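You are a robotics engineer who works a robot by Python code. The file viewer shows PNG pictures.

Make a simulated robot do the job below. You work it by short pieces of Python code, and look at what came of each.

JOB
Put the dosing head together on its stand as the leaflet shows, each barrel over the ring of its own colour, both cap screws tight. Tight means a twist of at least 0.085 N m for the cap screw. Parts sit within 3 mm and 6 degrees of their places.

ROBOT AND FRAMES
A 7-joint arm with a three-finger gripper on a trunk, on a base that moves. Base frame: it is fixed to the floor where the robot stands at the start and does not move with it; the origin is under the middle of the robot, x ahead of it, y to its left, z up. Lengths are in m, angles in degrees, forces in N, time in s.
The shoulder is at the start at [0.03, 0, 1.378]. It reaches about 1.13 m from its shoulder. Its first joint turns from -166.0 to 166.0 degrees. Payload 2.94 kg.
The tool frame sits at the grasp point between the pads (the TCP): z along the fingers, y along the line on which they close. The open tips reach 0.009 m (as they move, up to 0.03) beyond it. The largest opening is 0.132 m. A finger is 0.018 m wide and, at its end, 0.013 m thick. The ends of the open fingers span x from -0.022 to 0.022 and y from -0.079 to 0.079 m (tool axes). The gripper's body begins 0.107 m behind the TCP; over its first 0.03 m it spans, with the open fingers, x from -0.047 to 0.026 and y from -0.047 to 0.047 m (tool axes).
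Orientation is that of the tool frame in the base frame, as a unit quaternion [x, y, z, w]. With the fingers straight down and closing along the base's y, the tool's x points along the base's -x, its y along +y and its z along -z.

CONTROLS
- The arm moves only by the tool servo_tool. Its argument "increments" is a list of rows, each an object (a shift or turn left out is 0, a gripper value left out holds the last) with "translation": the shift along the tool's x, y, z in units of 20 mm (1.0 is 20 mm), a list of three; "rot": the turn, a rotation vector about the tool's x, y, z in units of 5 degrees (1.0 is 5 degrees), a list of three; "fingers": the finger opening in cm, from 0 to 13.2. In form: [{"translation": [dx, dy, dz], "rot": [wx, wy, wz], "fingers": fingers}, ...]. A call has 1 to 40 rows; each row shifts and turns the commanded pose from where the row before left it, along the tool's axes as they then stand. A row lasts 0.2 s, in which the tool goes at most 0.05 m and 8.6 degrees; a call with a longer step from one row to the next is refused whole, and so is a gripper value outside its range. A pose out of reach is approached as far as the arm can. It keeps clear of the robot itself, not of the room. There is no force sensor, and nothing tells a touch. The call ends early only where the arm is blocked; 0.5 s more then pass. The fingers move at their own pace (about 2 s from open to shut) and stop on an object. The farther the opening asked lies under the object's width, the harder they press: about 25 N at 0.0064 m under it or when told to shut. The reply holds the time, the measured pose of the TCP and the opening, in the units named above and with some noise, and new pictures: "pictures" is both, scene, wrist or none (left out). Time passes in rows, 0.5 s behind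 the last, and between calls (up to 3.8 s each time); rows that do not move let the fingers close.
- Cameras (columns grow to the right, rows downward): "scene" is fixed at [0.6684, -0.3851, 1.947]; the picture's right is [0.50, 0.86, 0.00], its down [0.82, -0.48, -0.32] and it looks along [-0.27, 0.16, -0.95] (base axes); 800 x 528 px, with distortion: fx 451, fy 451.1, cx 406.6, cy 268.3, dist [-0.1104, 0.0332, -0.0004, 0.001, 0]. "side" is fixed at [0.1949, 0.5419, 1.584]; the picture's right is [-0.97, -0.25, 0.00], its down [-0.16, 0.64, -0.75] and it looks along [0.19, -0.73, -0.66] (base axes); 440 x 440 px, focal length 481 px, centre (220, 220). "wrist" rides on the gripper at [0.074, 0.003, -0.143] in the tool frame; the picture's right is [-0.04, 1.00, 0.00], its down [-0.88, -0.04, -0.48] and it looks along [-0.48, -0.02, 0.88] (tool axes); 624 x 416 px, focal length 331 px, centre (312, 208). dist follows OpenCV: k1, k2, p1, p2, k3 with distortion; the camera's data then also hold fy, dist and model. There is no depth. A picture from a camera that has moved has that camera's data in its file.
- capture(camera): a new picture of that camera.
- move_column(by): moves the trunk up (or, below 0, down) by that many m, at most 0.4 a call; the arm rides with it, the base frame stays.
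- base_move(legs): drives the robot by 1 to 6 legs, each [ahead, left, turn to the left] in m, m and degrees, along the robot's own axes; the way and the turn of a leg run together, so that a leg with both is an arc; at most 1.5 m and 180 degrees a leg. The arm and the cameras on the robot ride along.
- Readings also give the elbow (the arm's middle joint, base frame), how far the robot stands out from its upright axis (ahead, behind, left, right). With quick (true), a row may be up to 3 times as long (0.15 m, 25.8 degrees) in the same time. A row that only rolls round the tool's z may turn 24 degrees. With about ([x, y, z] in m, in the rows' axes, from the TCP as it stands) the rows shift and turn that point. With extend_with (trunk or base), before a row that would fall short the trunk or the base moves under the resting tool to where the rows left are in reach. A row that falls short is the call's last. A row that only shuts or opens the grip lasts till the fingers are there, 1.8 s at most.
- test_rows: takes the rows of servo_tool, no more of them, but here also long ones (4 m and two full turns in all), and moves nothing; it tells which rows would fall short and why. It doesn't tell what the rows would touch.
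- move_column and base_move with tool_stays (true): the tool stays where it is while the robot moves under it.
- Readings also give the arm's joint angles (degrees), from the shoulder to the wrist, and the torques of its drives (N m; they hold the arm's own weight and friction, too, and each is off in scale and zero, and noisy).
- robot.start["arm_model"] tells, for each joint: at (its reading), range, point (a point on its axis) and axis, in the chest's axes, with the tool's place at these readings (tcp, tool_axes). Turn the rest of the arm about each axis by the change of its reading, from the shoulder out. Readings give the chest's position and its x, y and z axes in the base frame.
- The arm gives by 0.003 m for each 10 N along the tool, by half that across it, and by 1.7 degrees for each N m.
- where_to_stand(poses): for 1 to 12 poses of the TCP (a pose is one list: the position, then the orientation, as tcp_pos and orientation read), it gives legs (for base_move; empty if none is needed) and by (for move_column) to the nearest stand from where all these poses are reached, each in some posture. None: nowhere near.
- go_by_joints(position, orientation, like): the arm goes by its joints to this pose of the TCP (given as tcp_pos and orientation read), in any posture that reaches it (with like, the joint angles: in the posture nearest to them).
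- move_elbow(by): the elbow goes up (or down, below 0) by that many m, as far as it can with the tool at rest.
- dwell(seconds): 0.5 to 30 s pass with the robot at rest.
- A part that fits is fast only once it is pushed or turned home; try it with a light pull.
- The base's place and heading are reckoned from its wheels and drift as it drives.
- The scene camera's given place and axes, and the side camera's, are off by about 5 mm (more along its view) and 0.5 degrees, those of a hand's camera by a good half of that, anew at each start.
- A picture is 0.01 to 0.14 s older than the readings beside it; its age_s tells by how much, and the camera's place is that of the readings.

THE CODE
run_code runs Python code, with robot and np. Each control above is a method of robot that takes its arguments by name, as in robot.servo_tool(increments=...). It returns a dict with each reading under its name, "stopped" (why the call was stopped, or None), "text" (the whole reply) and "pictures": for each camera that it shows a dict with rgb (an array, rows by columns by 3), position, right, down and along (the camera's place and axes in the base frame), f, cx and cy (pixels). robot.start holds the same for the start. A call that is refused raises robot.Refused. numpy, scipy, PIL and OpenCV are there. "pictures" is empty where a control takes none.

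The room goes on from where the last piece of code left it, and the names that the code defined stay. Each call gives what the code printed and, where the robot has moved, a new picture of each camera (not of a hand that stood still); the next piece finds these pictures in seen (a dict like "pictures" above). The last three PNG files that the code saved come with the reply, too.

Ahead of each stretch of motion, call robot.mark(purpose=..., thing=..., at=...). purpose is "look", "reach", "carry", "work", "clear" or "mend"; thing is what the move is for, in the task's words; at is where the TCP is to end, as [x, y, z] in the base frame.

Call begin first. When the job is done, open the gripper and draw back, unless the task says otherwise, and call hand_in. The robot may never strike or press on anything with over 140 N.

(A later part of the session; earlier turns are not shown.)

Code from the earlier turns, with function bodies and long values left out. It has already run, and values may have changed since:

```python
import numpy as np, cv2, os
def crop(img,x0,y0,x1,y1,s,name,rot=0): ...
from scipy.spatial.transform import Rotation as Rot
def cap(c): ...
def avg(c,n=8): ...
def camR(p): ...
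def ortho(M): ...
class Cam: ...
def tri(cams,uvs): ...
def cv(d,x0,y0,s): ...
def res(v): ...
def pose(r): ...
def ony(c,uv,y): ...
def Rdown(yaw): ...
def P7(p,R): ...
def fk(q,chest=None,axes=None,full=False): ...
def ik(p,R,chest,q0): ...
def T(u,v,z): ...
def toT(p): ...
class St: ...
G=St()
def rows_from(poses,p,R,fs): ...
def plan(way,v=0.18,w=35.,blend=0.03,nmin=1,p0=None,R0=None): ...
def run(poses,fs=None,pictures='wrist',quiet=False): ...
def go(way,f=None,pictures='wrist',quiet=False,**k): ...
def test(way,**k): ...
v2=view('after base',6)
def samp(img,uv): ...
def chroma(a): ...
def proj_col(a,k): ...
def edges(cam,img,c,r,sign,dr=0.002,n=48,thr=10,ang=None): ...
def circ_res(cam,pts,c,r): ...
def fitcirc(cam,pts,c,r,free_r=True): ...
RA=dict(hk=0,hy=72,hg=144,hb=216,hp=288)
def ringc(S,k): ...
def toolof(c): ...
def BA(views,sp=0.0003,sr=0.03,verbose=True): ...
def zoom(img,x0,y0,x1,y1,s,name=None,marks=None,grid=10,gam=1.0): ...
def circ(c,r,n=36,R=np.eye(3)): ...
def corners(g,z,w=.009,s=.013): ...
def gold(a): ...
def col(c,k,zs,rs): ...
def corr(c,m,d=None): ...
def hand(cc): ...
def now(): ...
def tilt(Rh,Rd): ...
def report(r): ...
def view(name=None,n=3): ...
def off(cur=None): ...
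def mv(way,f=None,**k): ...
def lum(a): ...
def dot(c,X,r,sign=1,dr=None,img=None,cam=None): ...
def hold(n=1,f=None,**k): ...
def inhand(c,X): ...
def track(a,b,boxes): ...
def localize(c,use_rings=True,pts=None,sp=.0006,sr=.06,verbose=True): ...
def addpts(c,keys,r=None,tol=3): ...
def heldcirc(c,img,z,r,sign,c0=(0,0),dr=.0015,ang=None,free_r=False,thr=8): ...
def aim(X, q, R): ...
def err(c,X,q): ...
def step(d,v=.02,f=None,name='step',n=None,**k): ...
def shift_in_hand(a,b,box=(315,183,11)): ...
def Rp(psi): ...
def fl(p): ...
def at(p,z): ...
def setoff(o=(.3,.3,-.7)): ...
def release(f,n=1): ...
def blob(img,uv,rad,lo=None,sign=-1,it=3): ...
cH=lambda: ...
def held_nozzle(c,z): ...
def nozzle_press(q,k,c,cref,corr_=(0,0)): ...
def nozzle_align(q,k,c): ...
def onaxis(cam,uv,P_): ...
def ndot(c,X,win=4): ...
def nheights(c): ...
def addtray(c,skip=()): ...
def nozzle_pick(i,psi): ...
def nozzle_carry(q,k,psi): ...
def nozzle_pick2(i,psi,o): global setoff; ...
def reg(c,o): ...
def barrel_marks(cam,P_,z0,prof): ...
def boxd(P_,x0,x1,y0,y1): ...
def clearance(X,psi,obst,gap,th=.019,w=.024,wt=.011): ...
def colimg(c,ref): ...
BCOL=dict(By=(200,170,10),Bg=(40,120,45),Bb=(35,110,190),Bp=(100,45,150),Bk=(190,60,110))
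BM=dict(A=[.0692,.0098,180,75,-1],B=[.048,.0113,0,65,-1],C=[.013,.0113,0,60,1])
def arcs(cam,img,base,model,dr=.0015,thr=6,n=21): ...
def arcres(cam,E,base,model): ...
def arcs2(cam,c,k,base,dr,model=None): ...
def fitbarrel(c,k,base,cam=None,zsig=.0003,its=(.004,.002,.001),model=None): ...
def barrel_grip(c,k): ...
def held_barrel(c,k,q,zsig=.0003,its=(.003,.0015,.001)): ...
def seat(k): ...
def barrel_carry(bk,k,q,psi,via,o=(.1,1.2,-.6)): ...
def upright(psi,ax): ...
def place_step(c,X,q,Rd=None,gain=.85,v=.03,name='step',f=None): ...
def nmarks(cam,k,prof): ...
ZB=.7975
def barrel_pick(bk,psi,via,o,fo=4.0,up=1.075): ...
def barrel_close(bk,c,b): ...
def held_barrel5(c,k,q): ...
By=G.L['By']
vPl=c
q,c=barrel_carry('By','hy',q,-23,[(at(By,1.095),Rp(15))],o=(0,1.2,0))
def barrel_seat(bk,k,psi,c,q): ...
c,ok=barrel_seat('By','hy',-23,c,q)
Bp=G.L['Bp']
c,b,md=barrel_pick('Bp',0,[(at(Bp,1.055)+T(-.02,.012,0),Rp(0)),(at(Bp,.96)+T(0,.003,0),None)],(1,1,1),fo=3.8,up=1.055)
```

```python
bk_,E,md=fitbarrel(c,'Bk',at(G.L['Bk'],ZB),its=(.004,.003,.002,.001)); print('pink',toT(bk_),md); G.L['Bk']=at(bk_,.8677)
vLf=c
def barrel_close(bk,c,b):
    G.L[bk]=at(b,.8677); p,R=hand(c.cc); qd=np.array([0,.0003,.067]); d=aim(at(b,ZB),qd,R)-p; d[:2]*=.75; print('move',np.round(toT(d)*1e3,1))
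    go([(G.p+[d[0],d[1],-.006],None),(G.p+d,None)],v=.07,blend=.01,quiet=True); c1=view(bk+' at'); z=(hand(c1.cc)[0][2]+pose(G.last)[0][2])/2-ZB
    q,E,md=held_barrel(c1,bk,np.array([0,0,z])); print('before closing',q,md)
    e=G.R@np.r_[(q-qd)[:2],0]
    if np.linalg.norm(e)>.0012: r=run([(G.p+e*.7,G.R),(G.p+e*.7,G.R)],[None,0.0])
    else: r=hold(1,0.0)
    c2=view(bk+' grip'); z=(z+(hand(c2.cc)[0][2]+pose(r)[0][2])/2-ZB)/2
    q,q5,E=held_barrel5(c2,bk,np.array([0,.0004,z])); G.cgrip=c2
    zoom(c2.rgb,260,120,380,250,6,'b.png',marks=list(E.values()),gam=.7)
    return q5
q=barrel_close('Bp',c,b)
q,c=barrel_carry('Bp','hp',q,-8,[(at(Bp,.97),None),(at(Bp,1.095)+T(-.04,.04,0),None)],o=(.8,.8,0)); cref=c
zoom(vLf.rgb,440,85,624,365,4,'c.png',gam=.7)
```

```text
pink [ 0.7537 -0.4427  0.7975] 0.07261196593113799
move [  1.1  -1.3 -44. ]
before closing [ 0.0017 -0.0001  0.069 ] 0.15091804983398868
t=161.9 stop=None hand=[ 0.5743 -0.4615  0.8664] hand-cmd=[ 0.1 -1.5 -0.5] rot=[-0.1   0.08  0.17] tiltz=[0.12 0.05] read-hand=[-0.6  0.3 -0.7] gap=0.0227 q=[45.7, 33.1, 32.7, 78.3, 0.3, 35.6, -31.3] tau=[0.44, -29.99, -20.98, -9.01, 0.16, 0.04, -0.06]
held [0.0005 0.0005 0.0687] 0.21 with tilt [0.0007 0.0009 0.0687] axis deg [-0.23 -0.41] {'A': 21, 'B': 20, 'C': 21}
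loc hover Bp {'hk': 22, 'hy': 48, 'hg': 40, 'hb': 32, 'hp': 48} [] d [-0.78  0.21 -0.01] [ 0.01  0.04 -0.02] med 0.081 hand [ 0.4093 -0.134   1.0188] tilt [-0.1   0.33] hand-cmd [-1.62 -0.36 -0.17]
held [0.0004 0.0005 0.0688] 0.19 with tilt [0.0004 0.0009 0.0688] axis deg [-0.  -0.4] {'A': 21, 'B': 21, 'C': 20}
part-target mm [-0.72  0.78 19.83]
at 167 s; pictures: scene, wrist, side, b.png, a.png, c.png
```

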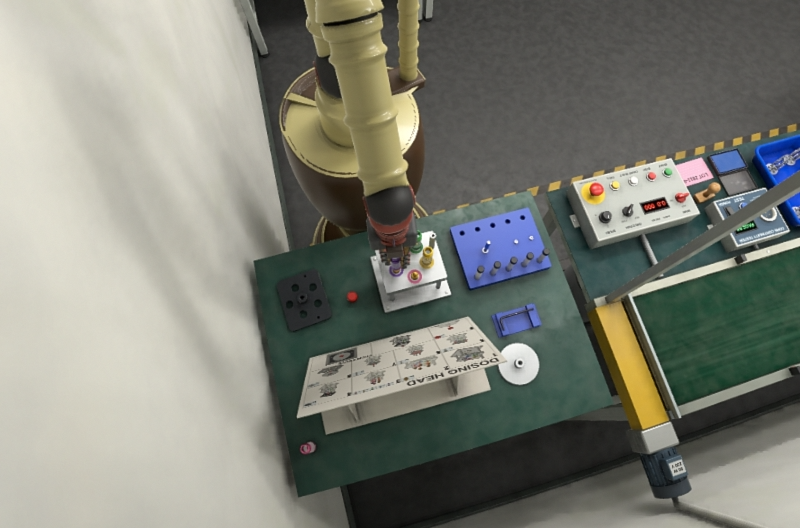

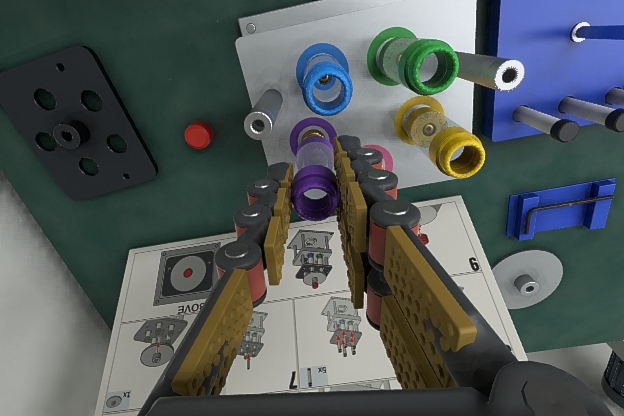

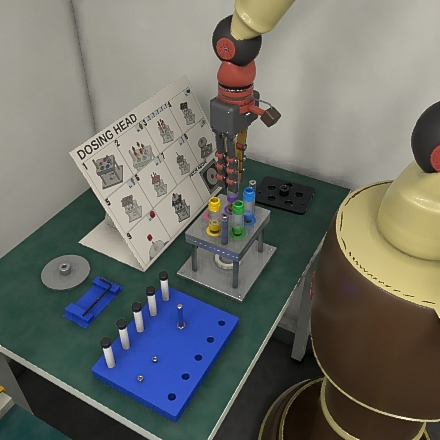

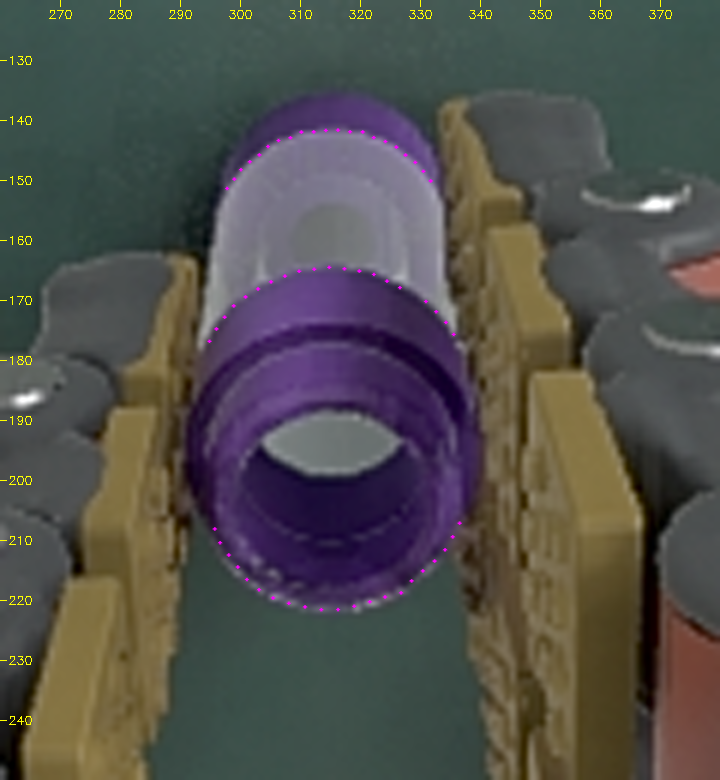

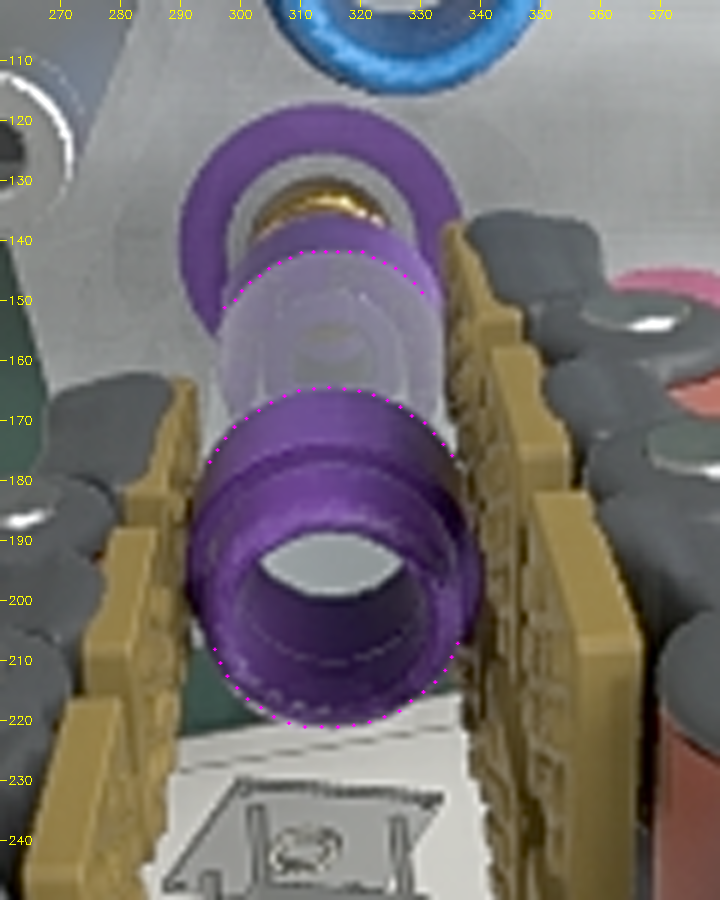

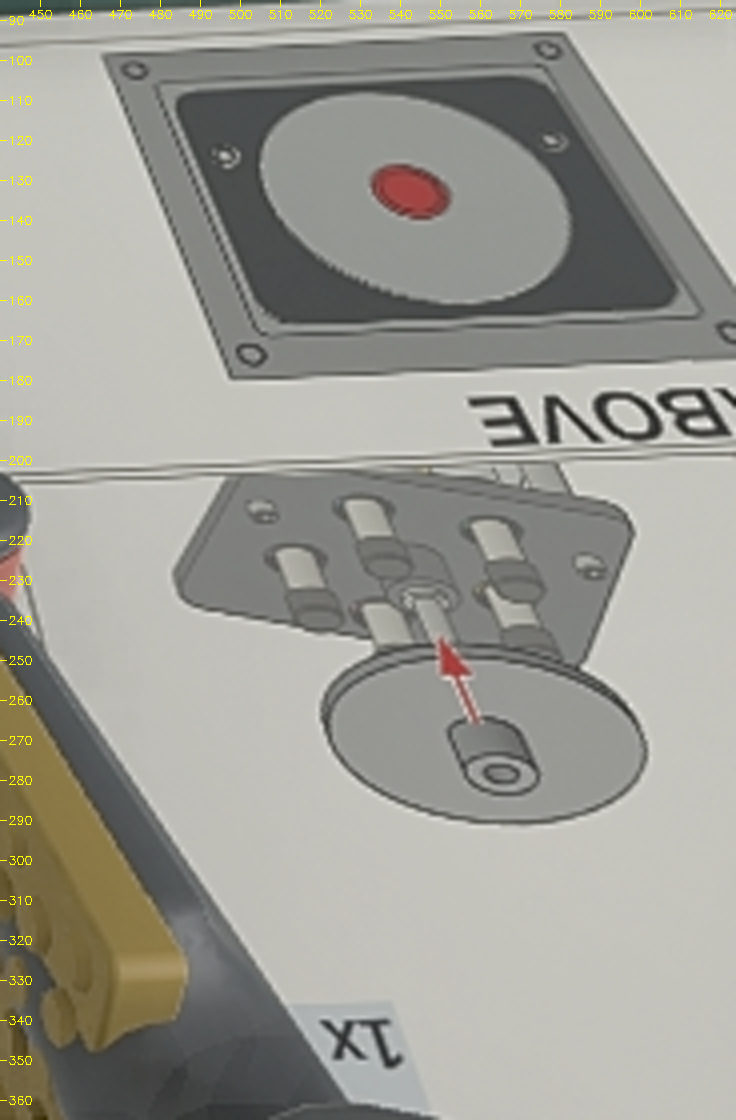

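```python
c,ok=barrel_seat('Bp','hp',-8,c,q); print(ok)
zoom(c.rgb,260,100,380,290,5,'b.png',gam=.7)
if ok:
    Bk=G.L['Bk']
    robot.mark(purpose='clear',thing='purple barrel',at=fl(at(G.p,1.07)))
    release(3.2)
    c,b,md=barrel_pick('Bk',0,[(T(.62,-.38,1.125),Rp(0)),(at(Bk,1.125),None)],(1.5,1,1.5),fo=3.8,up=1.07)
```

```text
held [0.0004 0.0005 0.0688] 0.19 with tilt [0.0004 0.0009 0.0688] axis deg [-0.01 -0.4 ] {'A': 21, 'B': 21, 'C': 20}
loc step {'hk': 20, 'hy': 44, 'hg': 37, 'hb': 32, 'hp': 43} [] d [-0.31 -0.33 -0.03] [-0.02  0.02 -0.01] med 0.095 hand [ 0.4099 -0.1326  1.0138] tilt [ 0.21 -0.43] hand-cmd [-1.56  0.82 -0.1 ]
   167.8 None 0.0227 [13.2, -9.5, 37.9, 117.8, -0.7, 33.4, 10.3] [0.55, -13.93, -16.35, -8.69, 0.17, -0.01, -0.06]
part-target mm [ 0.27  1.25 14.87]
loc step {'hk': 22, 'hy': 44, 'hg': 35, 'hb': 32, 'hp': 43} [] d [-0.62  0.52 -0.25] [ 0.02  0.03 -0.04] med 0.09 hand [ 0.4099 -0.1339  1.0131] tilt [ 0.15 -0.42] hand-cmd [-1.35  0.3   0.2 ]
   168.5 None 0.0227 [13.5, -9.4, 37.9, 117.8, -0.7, 33.3, 10.0] [0.39, -13.73, -16.26, -9.45, -0.02, -0.11, -0.03]
part-target mm [ 0.22 -0.01 14.18]
loc step {'hk': 21, 'hy': 46, 'hg': 38, 'hb': 34, 'hp': 37} [] d [-1.47  0.34  1.12] [ 0.02  0.04 -0.04] med 0.092 hand [ 0.4102 -0.134   1.0067] tilt [ 0.19 -0.48] hand-cmd [-1.02  0.14 -0.09]
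   169.3 None 0.0227 [13.5, -8.8, 38.4, 117.6, -0.7, 32.4, 10.0] [-0.1, -14.32, -17.07, -10.16, 0.02, -0.28, 0.04]
part-target mm [ 0.52 -0.23  7.7 ]
held [0.0004 0.0005 0.0688] 0.18 with tilt [0.0004 0.0008 0.0688] axis deg [-0.07 -0.32] {'A': 21, 'B': 21, 'C': 20}
loc step {'hk': 20, 'hy': 45, 'hg': 37, 'hb': 31, 'hp': 28} [] d [-0.05 -0.44  0.55] [ 0.    0.02 -0.02] med 0.088 hand [ 0.4106 -0.1343  0.9989] tilt [-0.17 -0.32] hand-cmd [-0.63 -0.18  1.83]
   170.2 None 0.0227 [13.6, -7.8, 39.0, 117.1, -0.5, 31.7, 9.7] [0.28, -11.97, -14.54, -8.97, -0.13, -1.0, -0.01]
part-target mm [ 0.47 -0.36 -0.07]
held [0.0004 0.0005 0.0687] 0.13 with tilt [0.0005 0.0008 0.0687] axis deg [-0.11 -0.26] {'A': 21, 'B': 19, 'C': 20}
True
t=176.1 stop=None hand=[ 0.7558 -0.443   0.913 ] hand-cmd=[ 0.6 -1.3  1.5] rot=[-0.1   0.11 -0.05] tiltz=[0.09 0.05] read-hand=[ 0.6  0.4 -1.3] gap=0.0375 q=[37.6, 52.6, 18.6, 51.5, 0.2, 56.8, -23.0] tau=[-0.02, -36.4, -24.07, -12.64, 0.06, 0.03, -0.01]
barrel [ 0.7534 -0.4427  0.7976] was [ 0.7537 -0.4427  0.8677] 0.29749415857650746 {'A': 21, 'B': 21, 'C': 21}
at 176 s; pictures: scene, wrist, side, b.png, a.png
```

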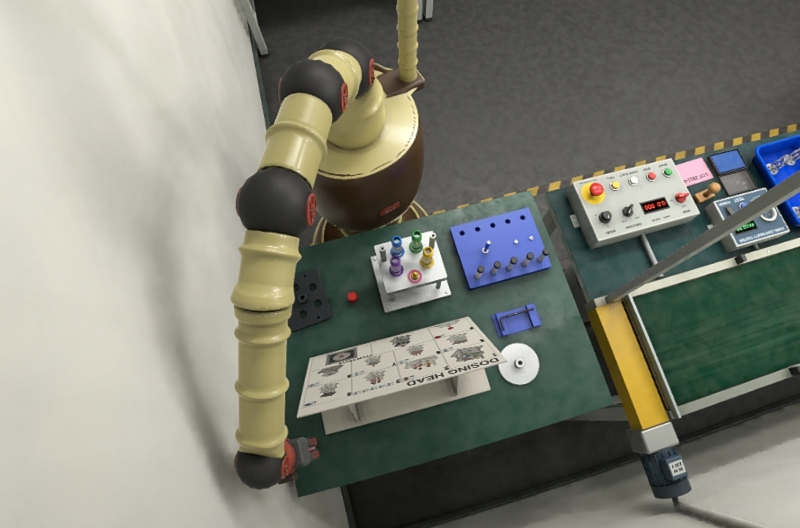

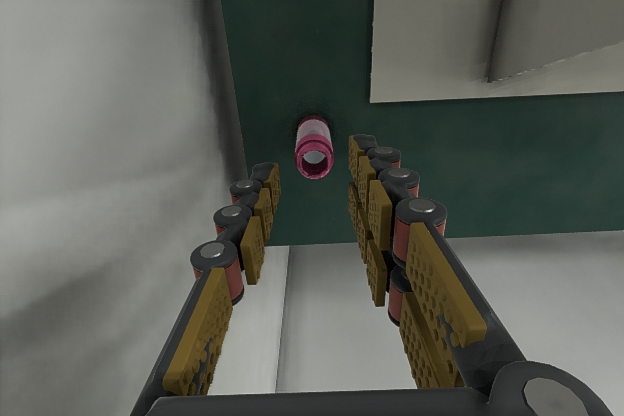

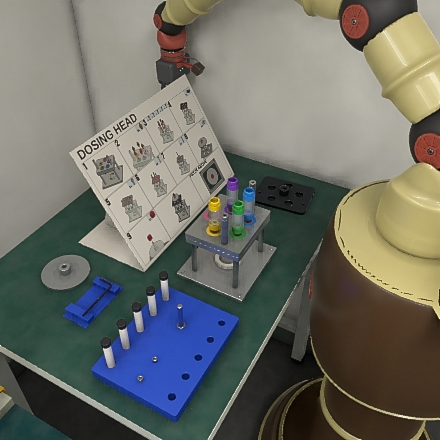

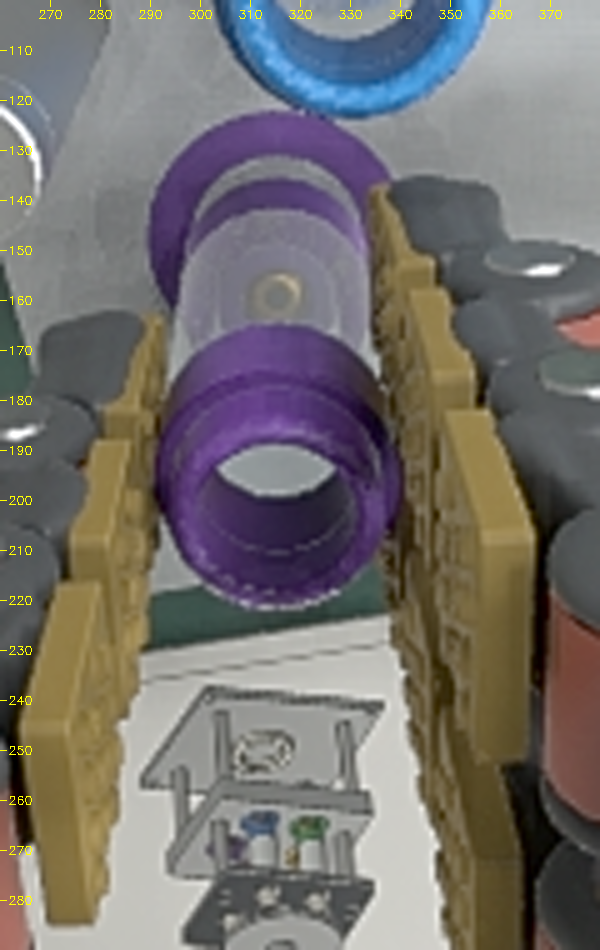

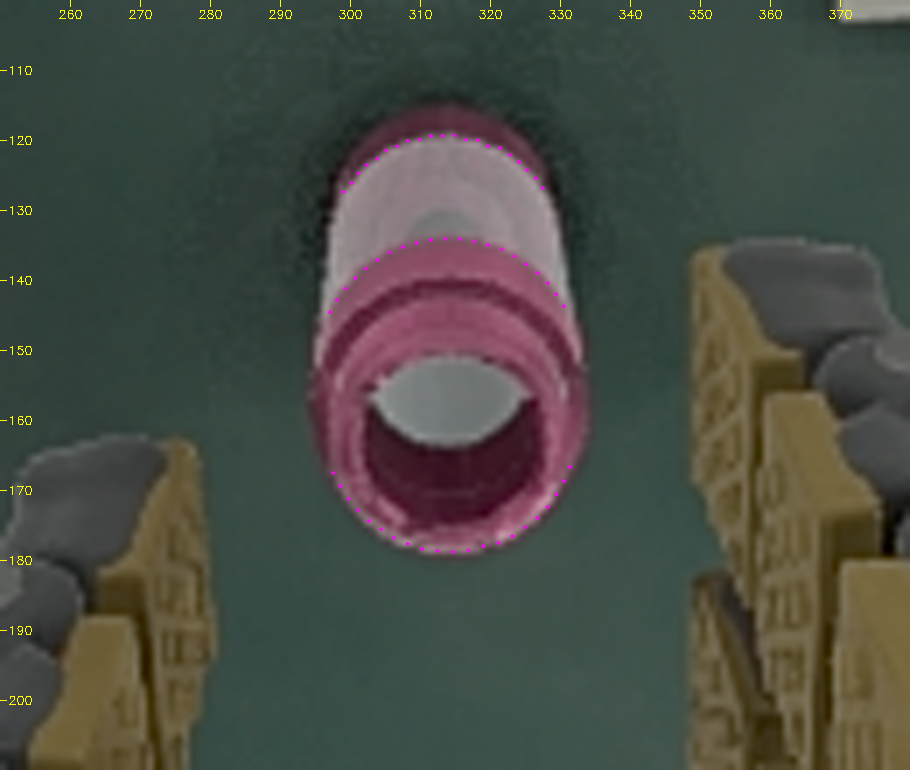

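```python
q=barrel_close('Bk',c,b)
q,c=barrel_carry('Bk','hk',q,-90,[(at(Bk,1.155),None),(T(.62,-.33,1.155),Rp(-35))],o=(1.2,.5,0)); cref=c
```

```text
move [ -1.9  -0.  -48.5]
before closing [-0.0007  0.0003  0.0647] 0.15322115355279536
t=178.7 stop=None hand=[ 0.7525 -0.4413  0.863 ] hand-cmd=[-0.8  0.4  0. ] rot=[ 0.01  0.32 -0.03] tiltz=[-0.12  0.16] read-hand=[-1.4 -1.2 -0.1] gap=0.0231 q=[37.7, 56.0, 19.7, 50.5, 0.2, 53.6, -23.1] tau=[-0.06, -36.07, -24.13, -12.72, 0.19, 0.02, 0.0]
held [-0.0009  0.0004  0.0651] 0.23 with tilt [-0.0009 -0.      0.0651] axis deg [0.02 0.48] {'A': 21, 'B': 21, 'C': 21}
loc hover Bk {'hk': 54, 'hy': 40, 'hg': 31, 'hb': 49} [] d [1.33 1.54 0.35] [ 0.03 -0.01  0.09] med 0.066 hand [ 0.4379 -0.0952  1.015 ] tilt [0.01 0.29] hand-cmd [-0.33 -1.18 -0.33]
held [-0.0006  0.0005  0.0651] 0.23 with tilt [-0.0009  0.0008  0.0651] axis deg [ 0.23 -0.34] {'A': 21, 'B': 21, 'C': 5}
part-target mm [ 1.67 -0.34 19.64]
at 185 s; pictures: scene, wrist, side, b.png, a.png
```

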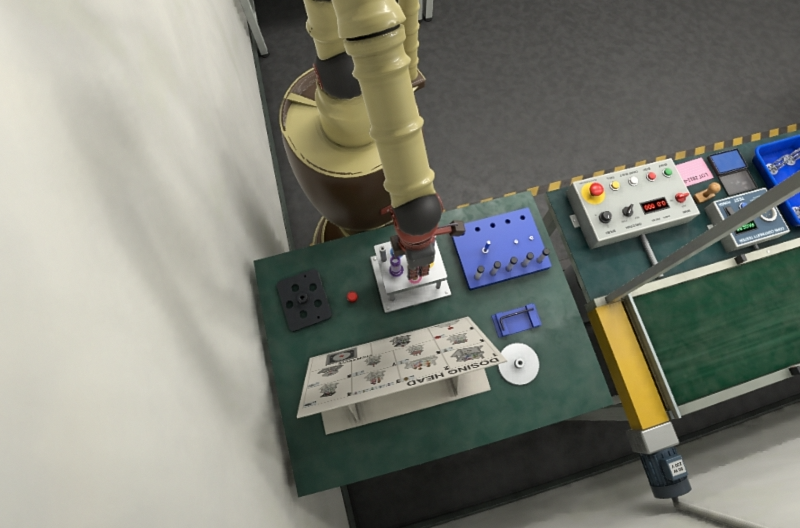

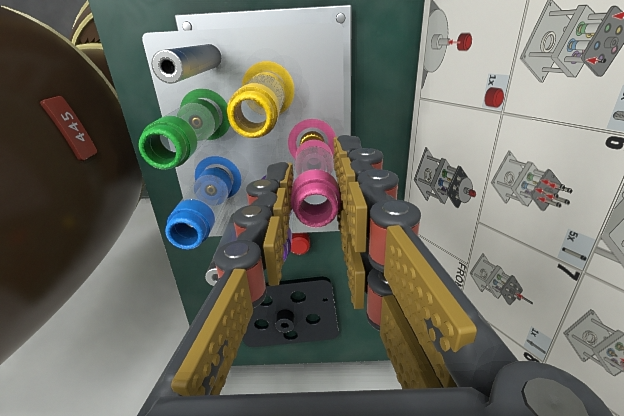

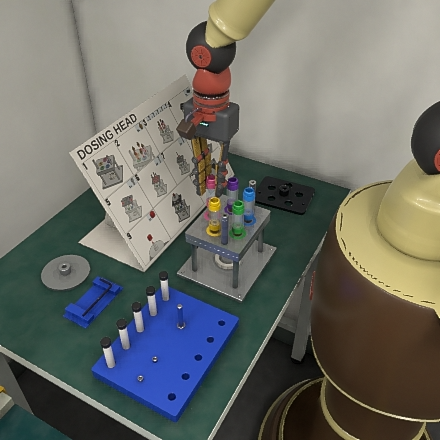

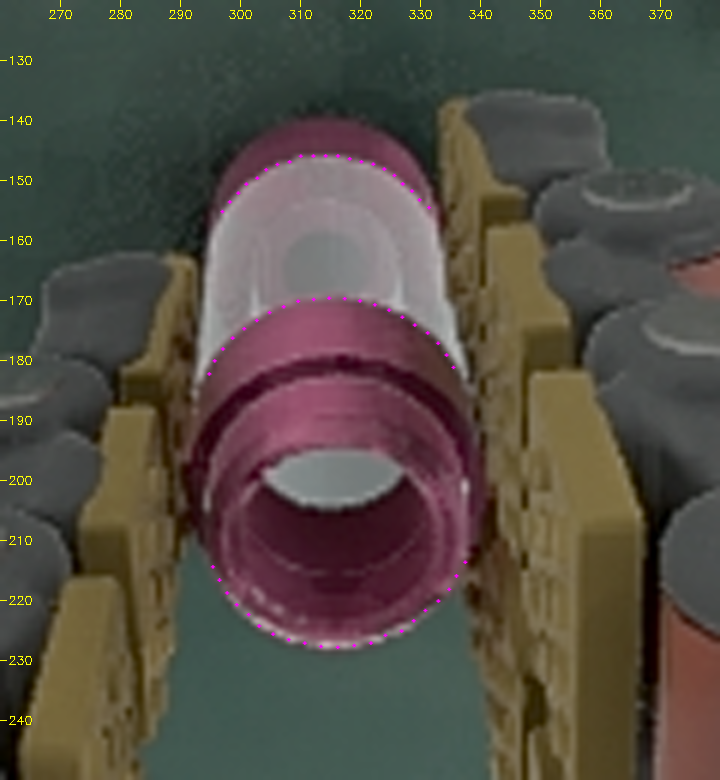

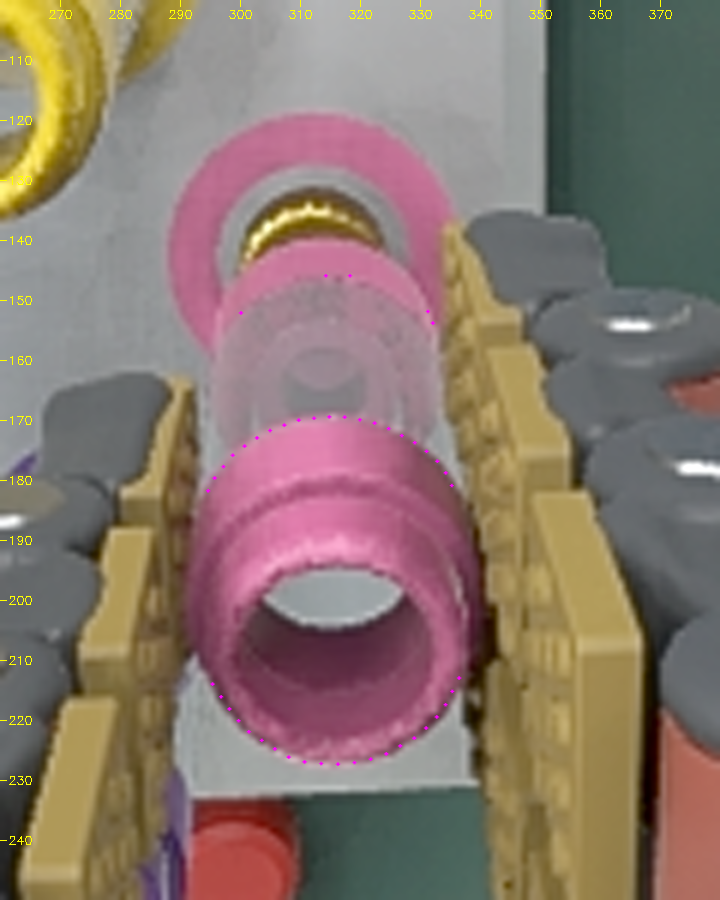

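```python
def arcs2(cam,c,k,base,dr,model=None):
    model=BM if model is None else model
    E=arcs(cam,colimg(c,BCOL[k]),base,model,dr)
    if 'C' in model:
        m=list(model['C']); m[4]=-1; e=arcs(cam,c.f32.min(2),base,{'C':m},dr,thr=12)
        if len(e['C'])>=17: E.update(e)
    return E
c,ok=barrel_seat('Bk','hk',-90,c,q); print(ok)
zoom(c.rgb,120,20,400,300,4,'a.png',gam=.8)
zoom(c.rgb,480,0,624,110,8,'b.png')
```

```text
held [-0.0008  0.0004  0.0652] 0.31 with tilt [-0.0013  0.0001  0.0652] axis deg [0.65 0.32] {'A': 21, 'B': 21, 'C': 21}
loc step {'hk': 50, 'hy': 38, 'hg': 31, 'hb': 48} [] d [ 1.26  3.05 -0.6 ] [ 0.02 -0.03  0.  ] med 0.052 hand [ 0.4366 -0.0946  1.0104] tilt [0.07 0.21] hand-cmd [-0.48 -1.1  -0.13]
   186.1 None 0.0231 [8.3, -6.0, 38.0, 113.3, 0.2, 34.4, 96.6] [-0.27, -15.28, -17.38, -9.89, 0.07, -0.12, 0.0]
part-target mm [-0.28 -0.06 15.  ]
loc step {'hk': 41, 'hy': 37, 'hg': 32, 'hb': 49} [] d [1.07 1.11 0.26] [ 0.02 -0.02  0.01] med 0.059 hand [ 0.4364 -0.0944  1.0024] tilt [0.09 0.21] hand-cmd [-0.71 -0.96 -1.16]
   186.9 None 0.0231 [8.2, -5.5, 38.5, 113.3, 0.2, 33.3, 96.7] [-0.14, -15.85, -16.78, -9.07, -0.01, 0.13, 0.04]
part-target mm [-0.38  0.1   6.97]
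held [-0.0009  0.0004  0.0653] 0.32 with tilt [-0.0014  0.      0.0653] axis deg [0.62 0.36] {'A': 21, 'B': 21, 'C': 21}
loc step {'hk': 36, 'hy': 38, 'hg': 30, 'hb': 51} [] d [ 0.92  1.06 -0.13] [ 0.03 -0.04 -0.11] med 0.077 hand [ 0.4365 -0.0945  0.9954] tilt [0.18 0.19] hand-cmd [-0.7  -1.    0.84]
   188.0 None 0.0231 [8.2, -4.8, 39.1, 113.0, 0.2, 32.4, 96.6] [0.2, -12.67, -14.89, -7.95, 0.03, -0.19, -0.03]
part-target mm [-0.26  0.04 -0.  ]
held [-0.0008  0.0003  0.0653] 0.28 with tilt [-0.0013  0.      0.0653] axis deg [0.59 0.34] {'A': 21, 'B': 21, 'C': 21}
True
at 188 s; pictures: scene, wrist, side, a.png, b.png
```

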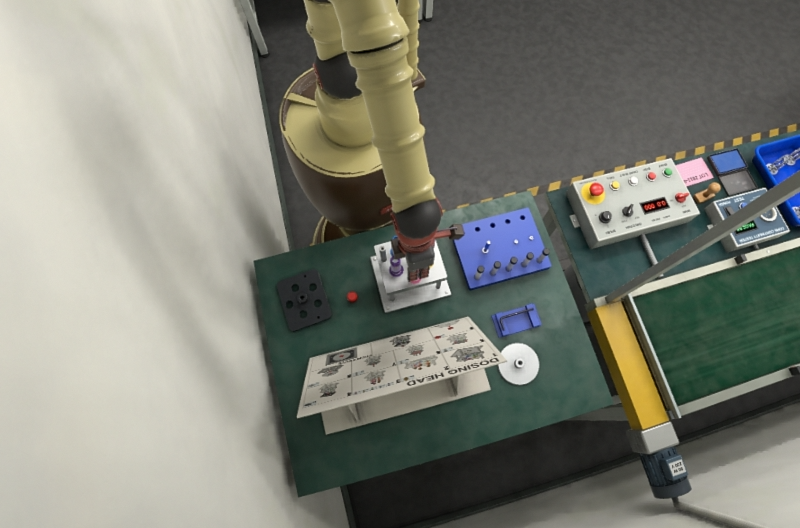

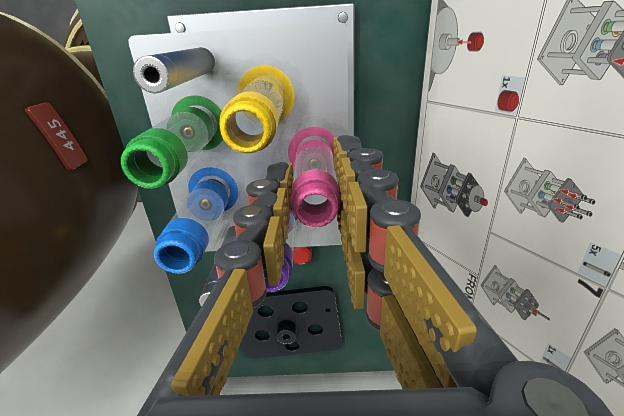

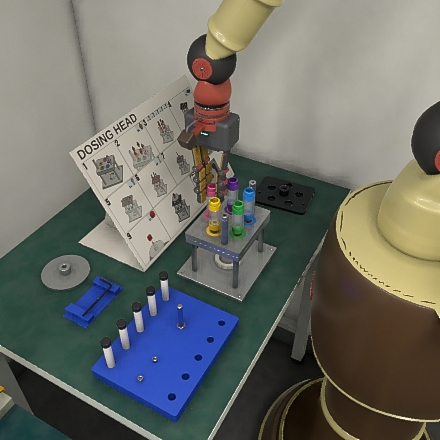

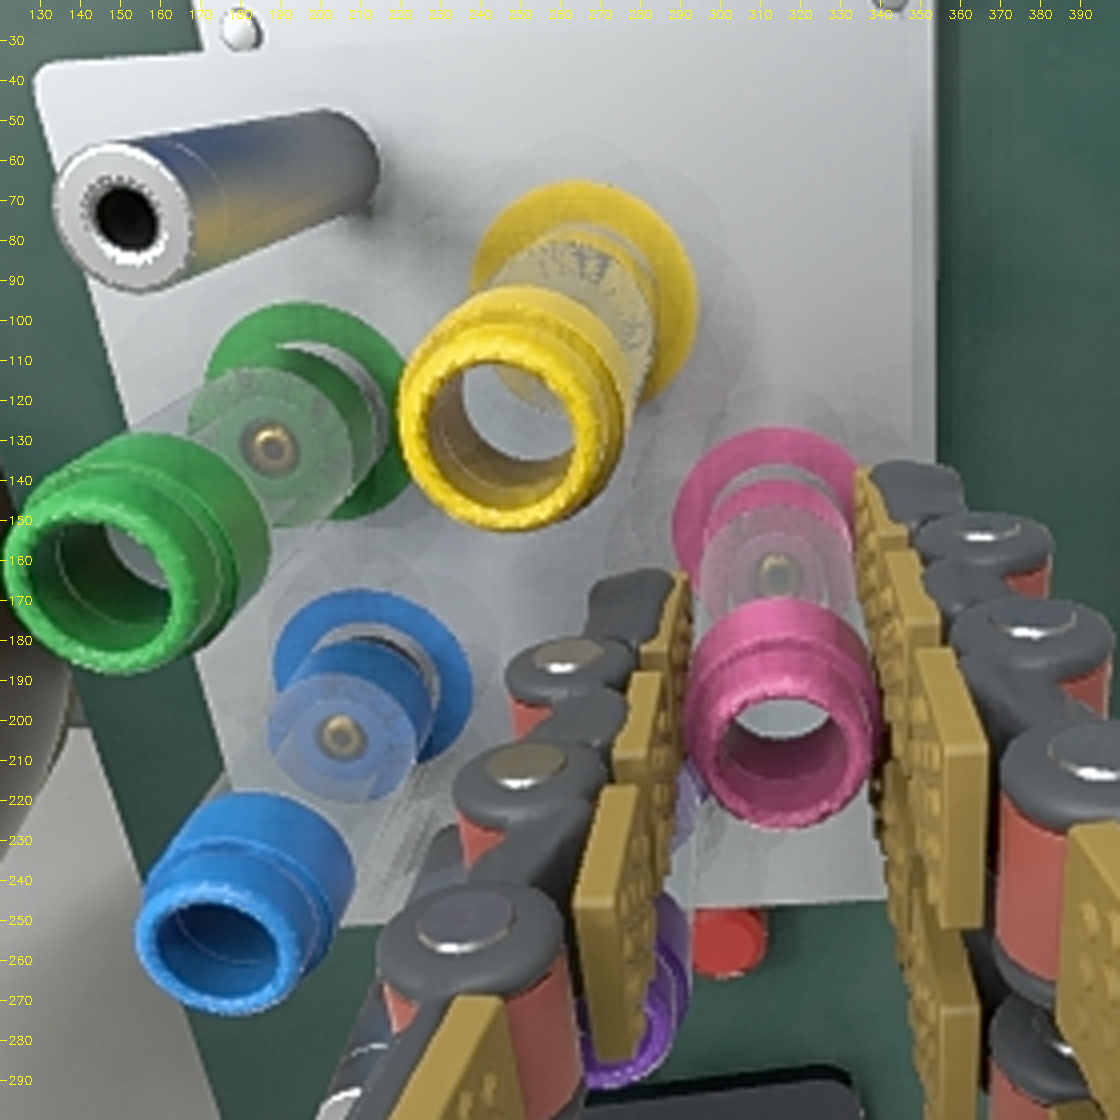

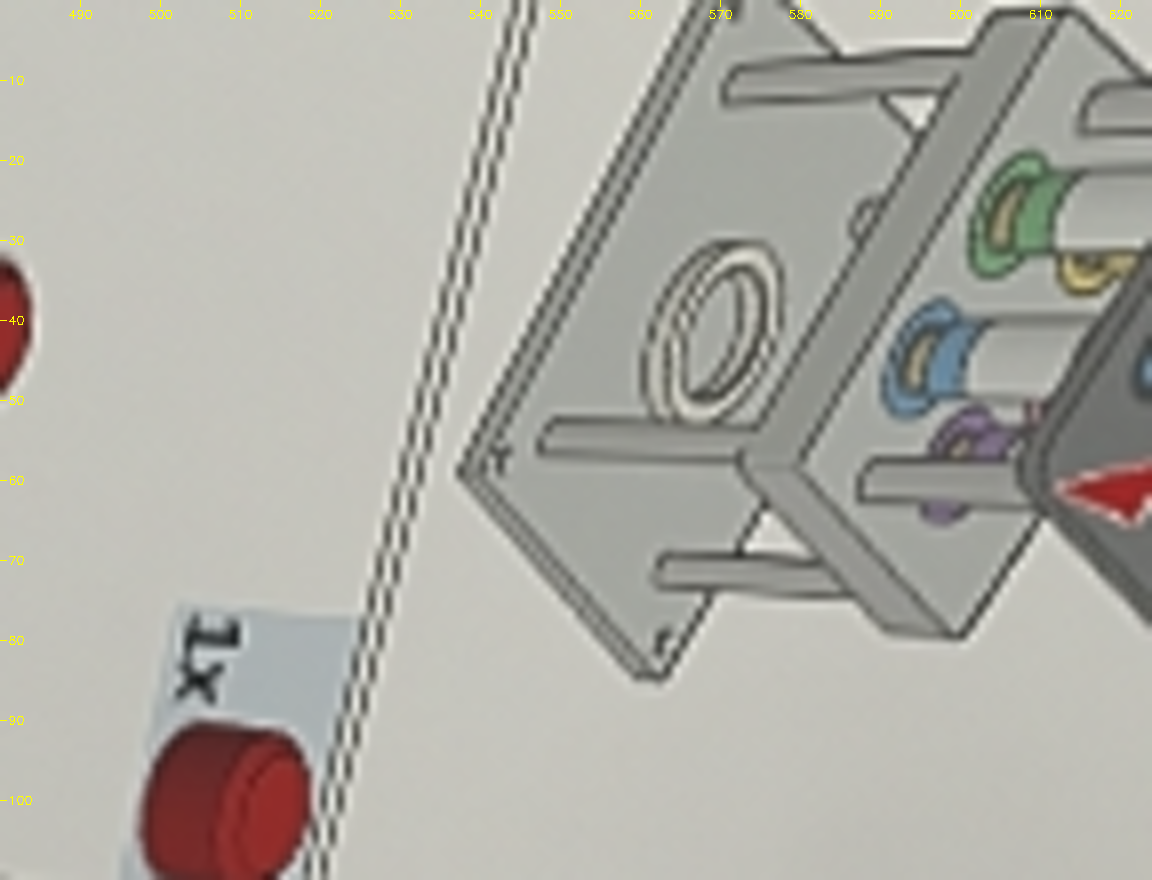

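```python
def pl_holes(c0,th):
    out={}
    for k,a in RA.items():
        t=np.radians(th+a); out[k]=np.array(c0)+.04*np.array([np.cos(t),np.sin(t),0])
    Rz=Rot.from_euler('z',th,degrees=True).as_matrix()
    out['sA']=np.array(c0)+Rz@[-.022,-.06,0]; out['sB']=np.array(c0)+Rz@[-.022,.06,0]
    return out
Rz=Rot.from_euler('z',G.S[3],degrees=True).as_matrix(); print('posts in stand frame',Rz.T@(G.L['pA']-G.S[:3]),Rz.T@(G.L['pB']-G.S[:3]))
hub=T(.3863,-.3829,.8238)
a=v2.cc.onz((140.6,34),.8035);b=v2.cc.onz((176.3,136.8),.8035); print(toT(a),toT(b),np.linalg.norm(a-b)); d=a-b
th=np.degrees(np.arctan2(d[1],d[0]))+90; print(th)
hs=pl_holes(at(hub,.8035),th)
def plmarks(cam,c0,th):
    hs=pl_holes(c0,th); return [cam.proj(circ(hs[k],.0105 if k[0]=='h' else .003,24)) for k in hs]+[cam.proj(circ(np.array(c0)+[0,0,.02],.012,24)),cam.proj(circ(np.array(c0)+[0,0,.02],.004,12))]
zoom(vPl.rgb,0,15,190,250,5,'a.png',gam=.5,marks=plmarks(vPl.cc,at(hub,.8035),th))
zoom(vPl.rgb,0,15,190,250,5,'b.png',gam=.5)
```

```text
posts in stand frame [-0.022  -0.0598  0.071 ] [-0.0222  0.0599  0.0715]
[ 0.3245 -0.3678  0.8035] [ 0.4445 -0.3561  0.8035] 0.12055166318158003
260.57126396734407
at 188 s; pictures: a.png, b.png
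```

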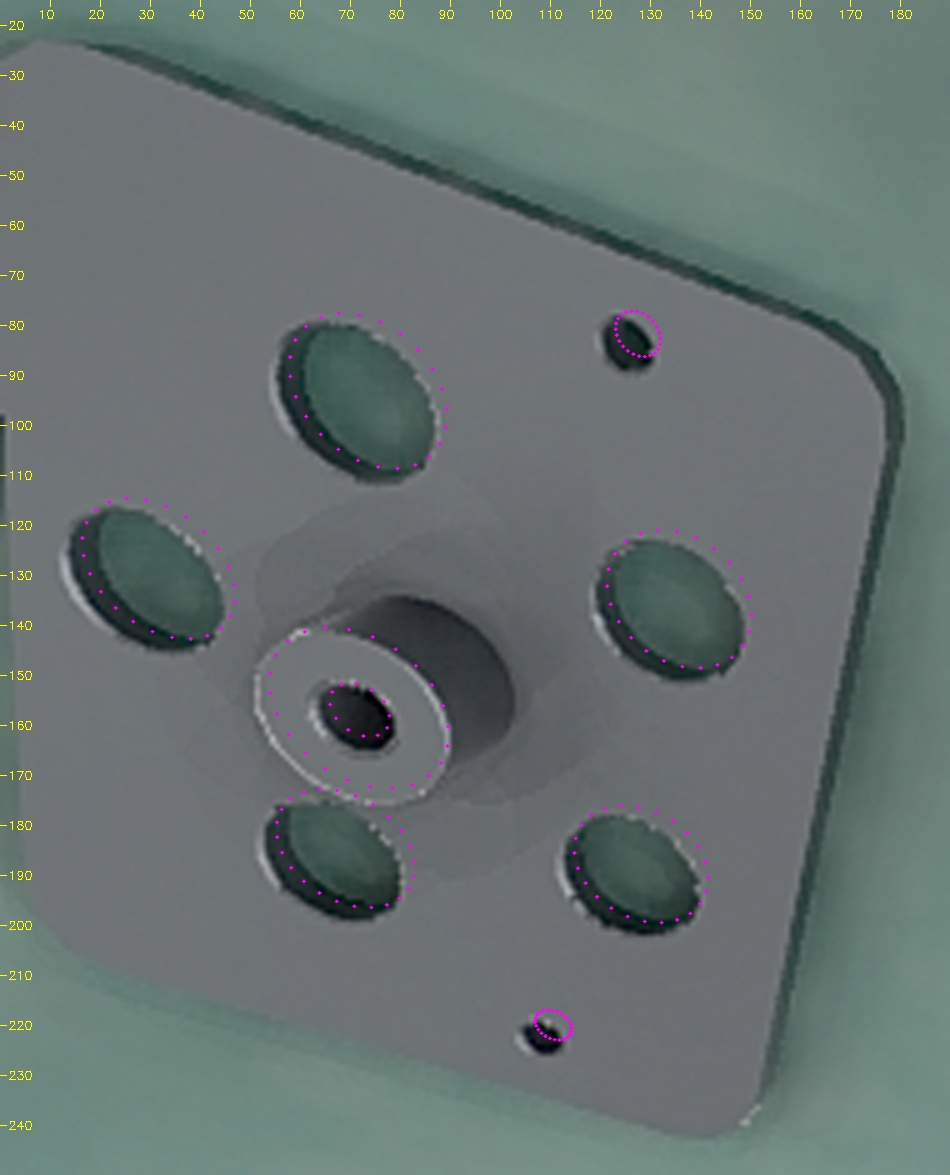

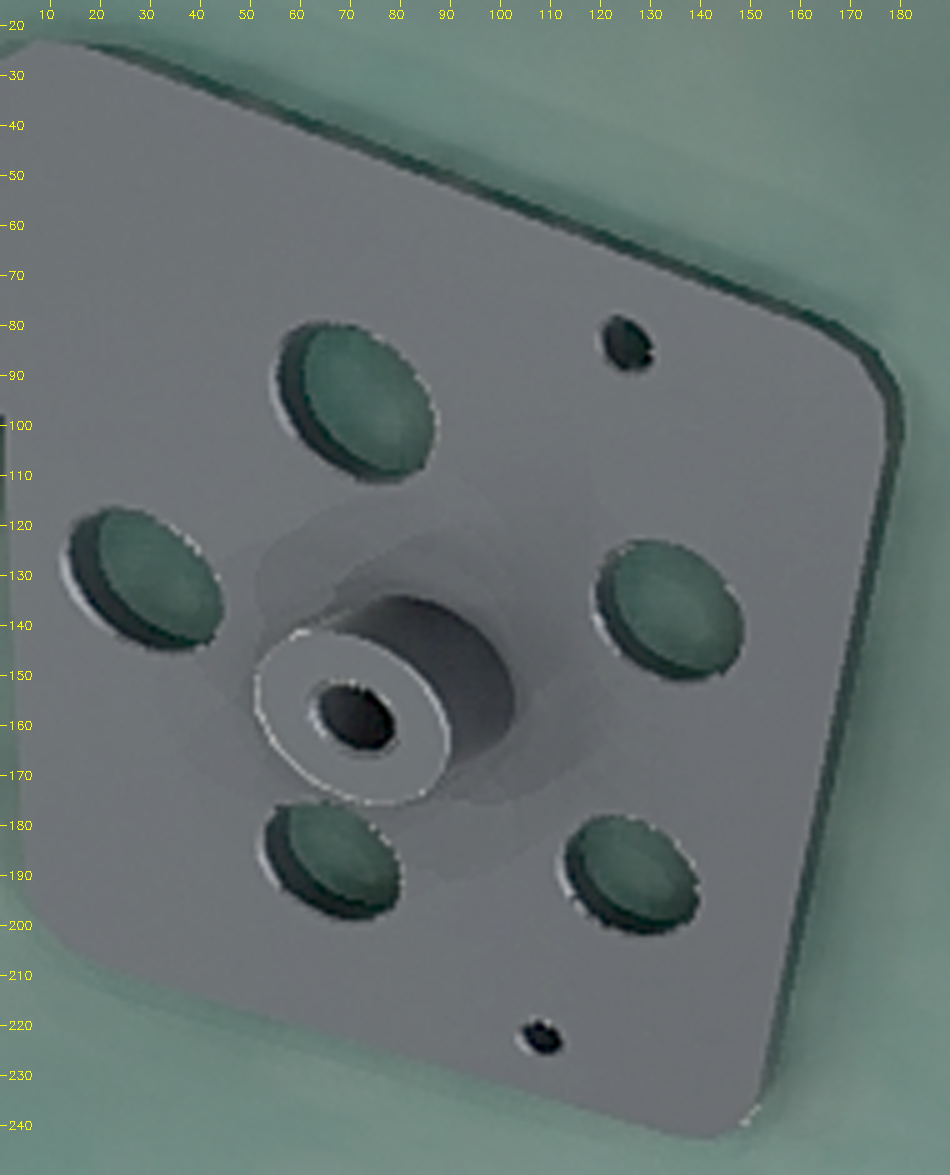

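```python
robot.mark(purpose='clear',thing='pink barrel',at=fl(at(G.p,1.055)))
release(3.2)
hub=T(.3863,-.3835,.8238)
robot.mark(purpose='reach',thing='top plate',at=fl(at(hub,.836)))
setoff((1,.8,.5)); p=G.p.copy(); PSI=-84.7
ps=plan([(at(p,1.055),None),(at(hub,1.05)+T(0,.03,0)+G.op,G.oR@Rp(PSI)),(at(hub,.93)+G.op,None),(at(hub,.868)+G.op,None)],v=.2,blend=.05)
fs=[None]*len(ps); fs[4]=4.2
run(ps,fs); c=view('plate hover')
zoom(c.rgb,150,20,490,300,4,'a.png',gam=.55,marks=plmarks(c.cc,at(hub,.8035),th))
```

```text
t=193.2 stop=None hand=[ 0.3832 -0.3863  0.8675] hand-cmd=[-4.1 -3.6 -1. ] rot=[-0.17  0.06 -0.16] tiltz=[ 0.14 -0.02] read-hand=[ 0.9  2.4 -0.6] gap=0.0419 q=[49.7, 9.8, 46.7, 104.7, 0.4, 18.3, 49.6] tau=[-0.21, -20.36, -17.63, -5.74, 0.19, 0.04, 0.0]
at 193 s; pictures: scene, wrist, side, a.png
```

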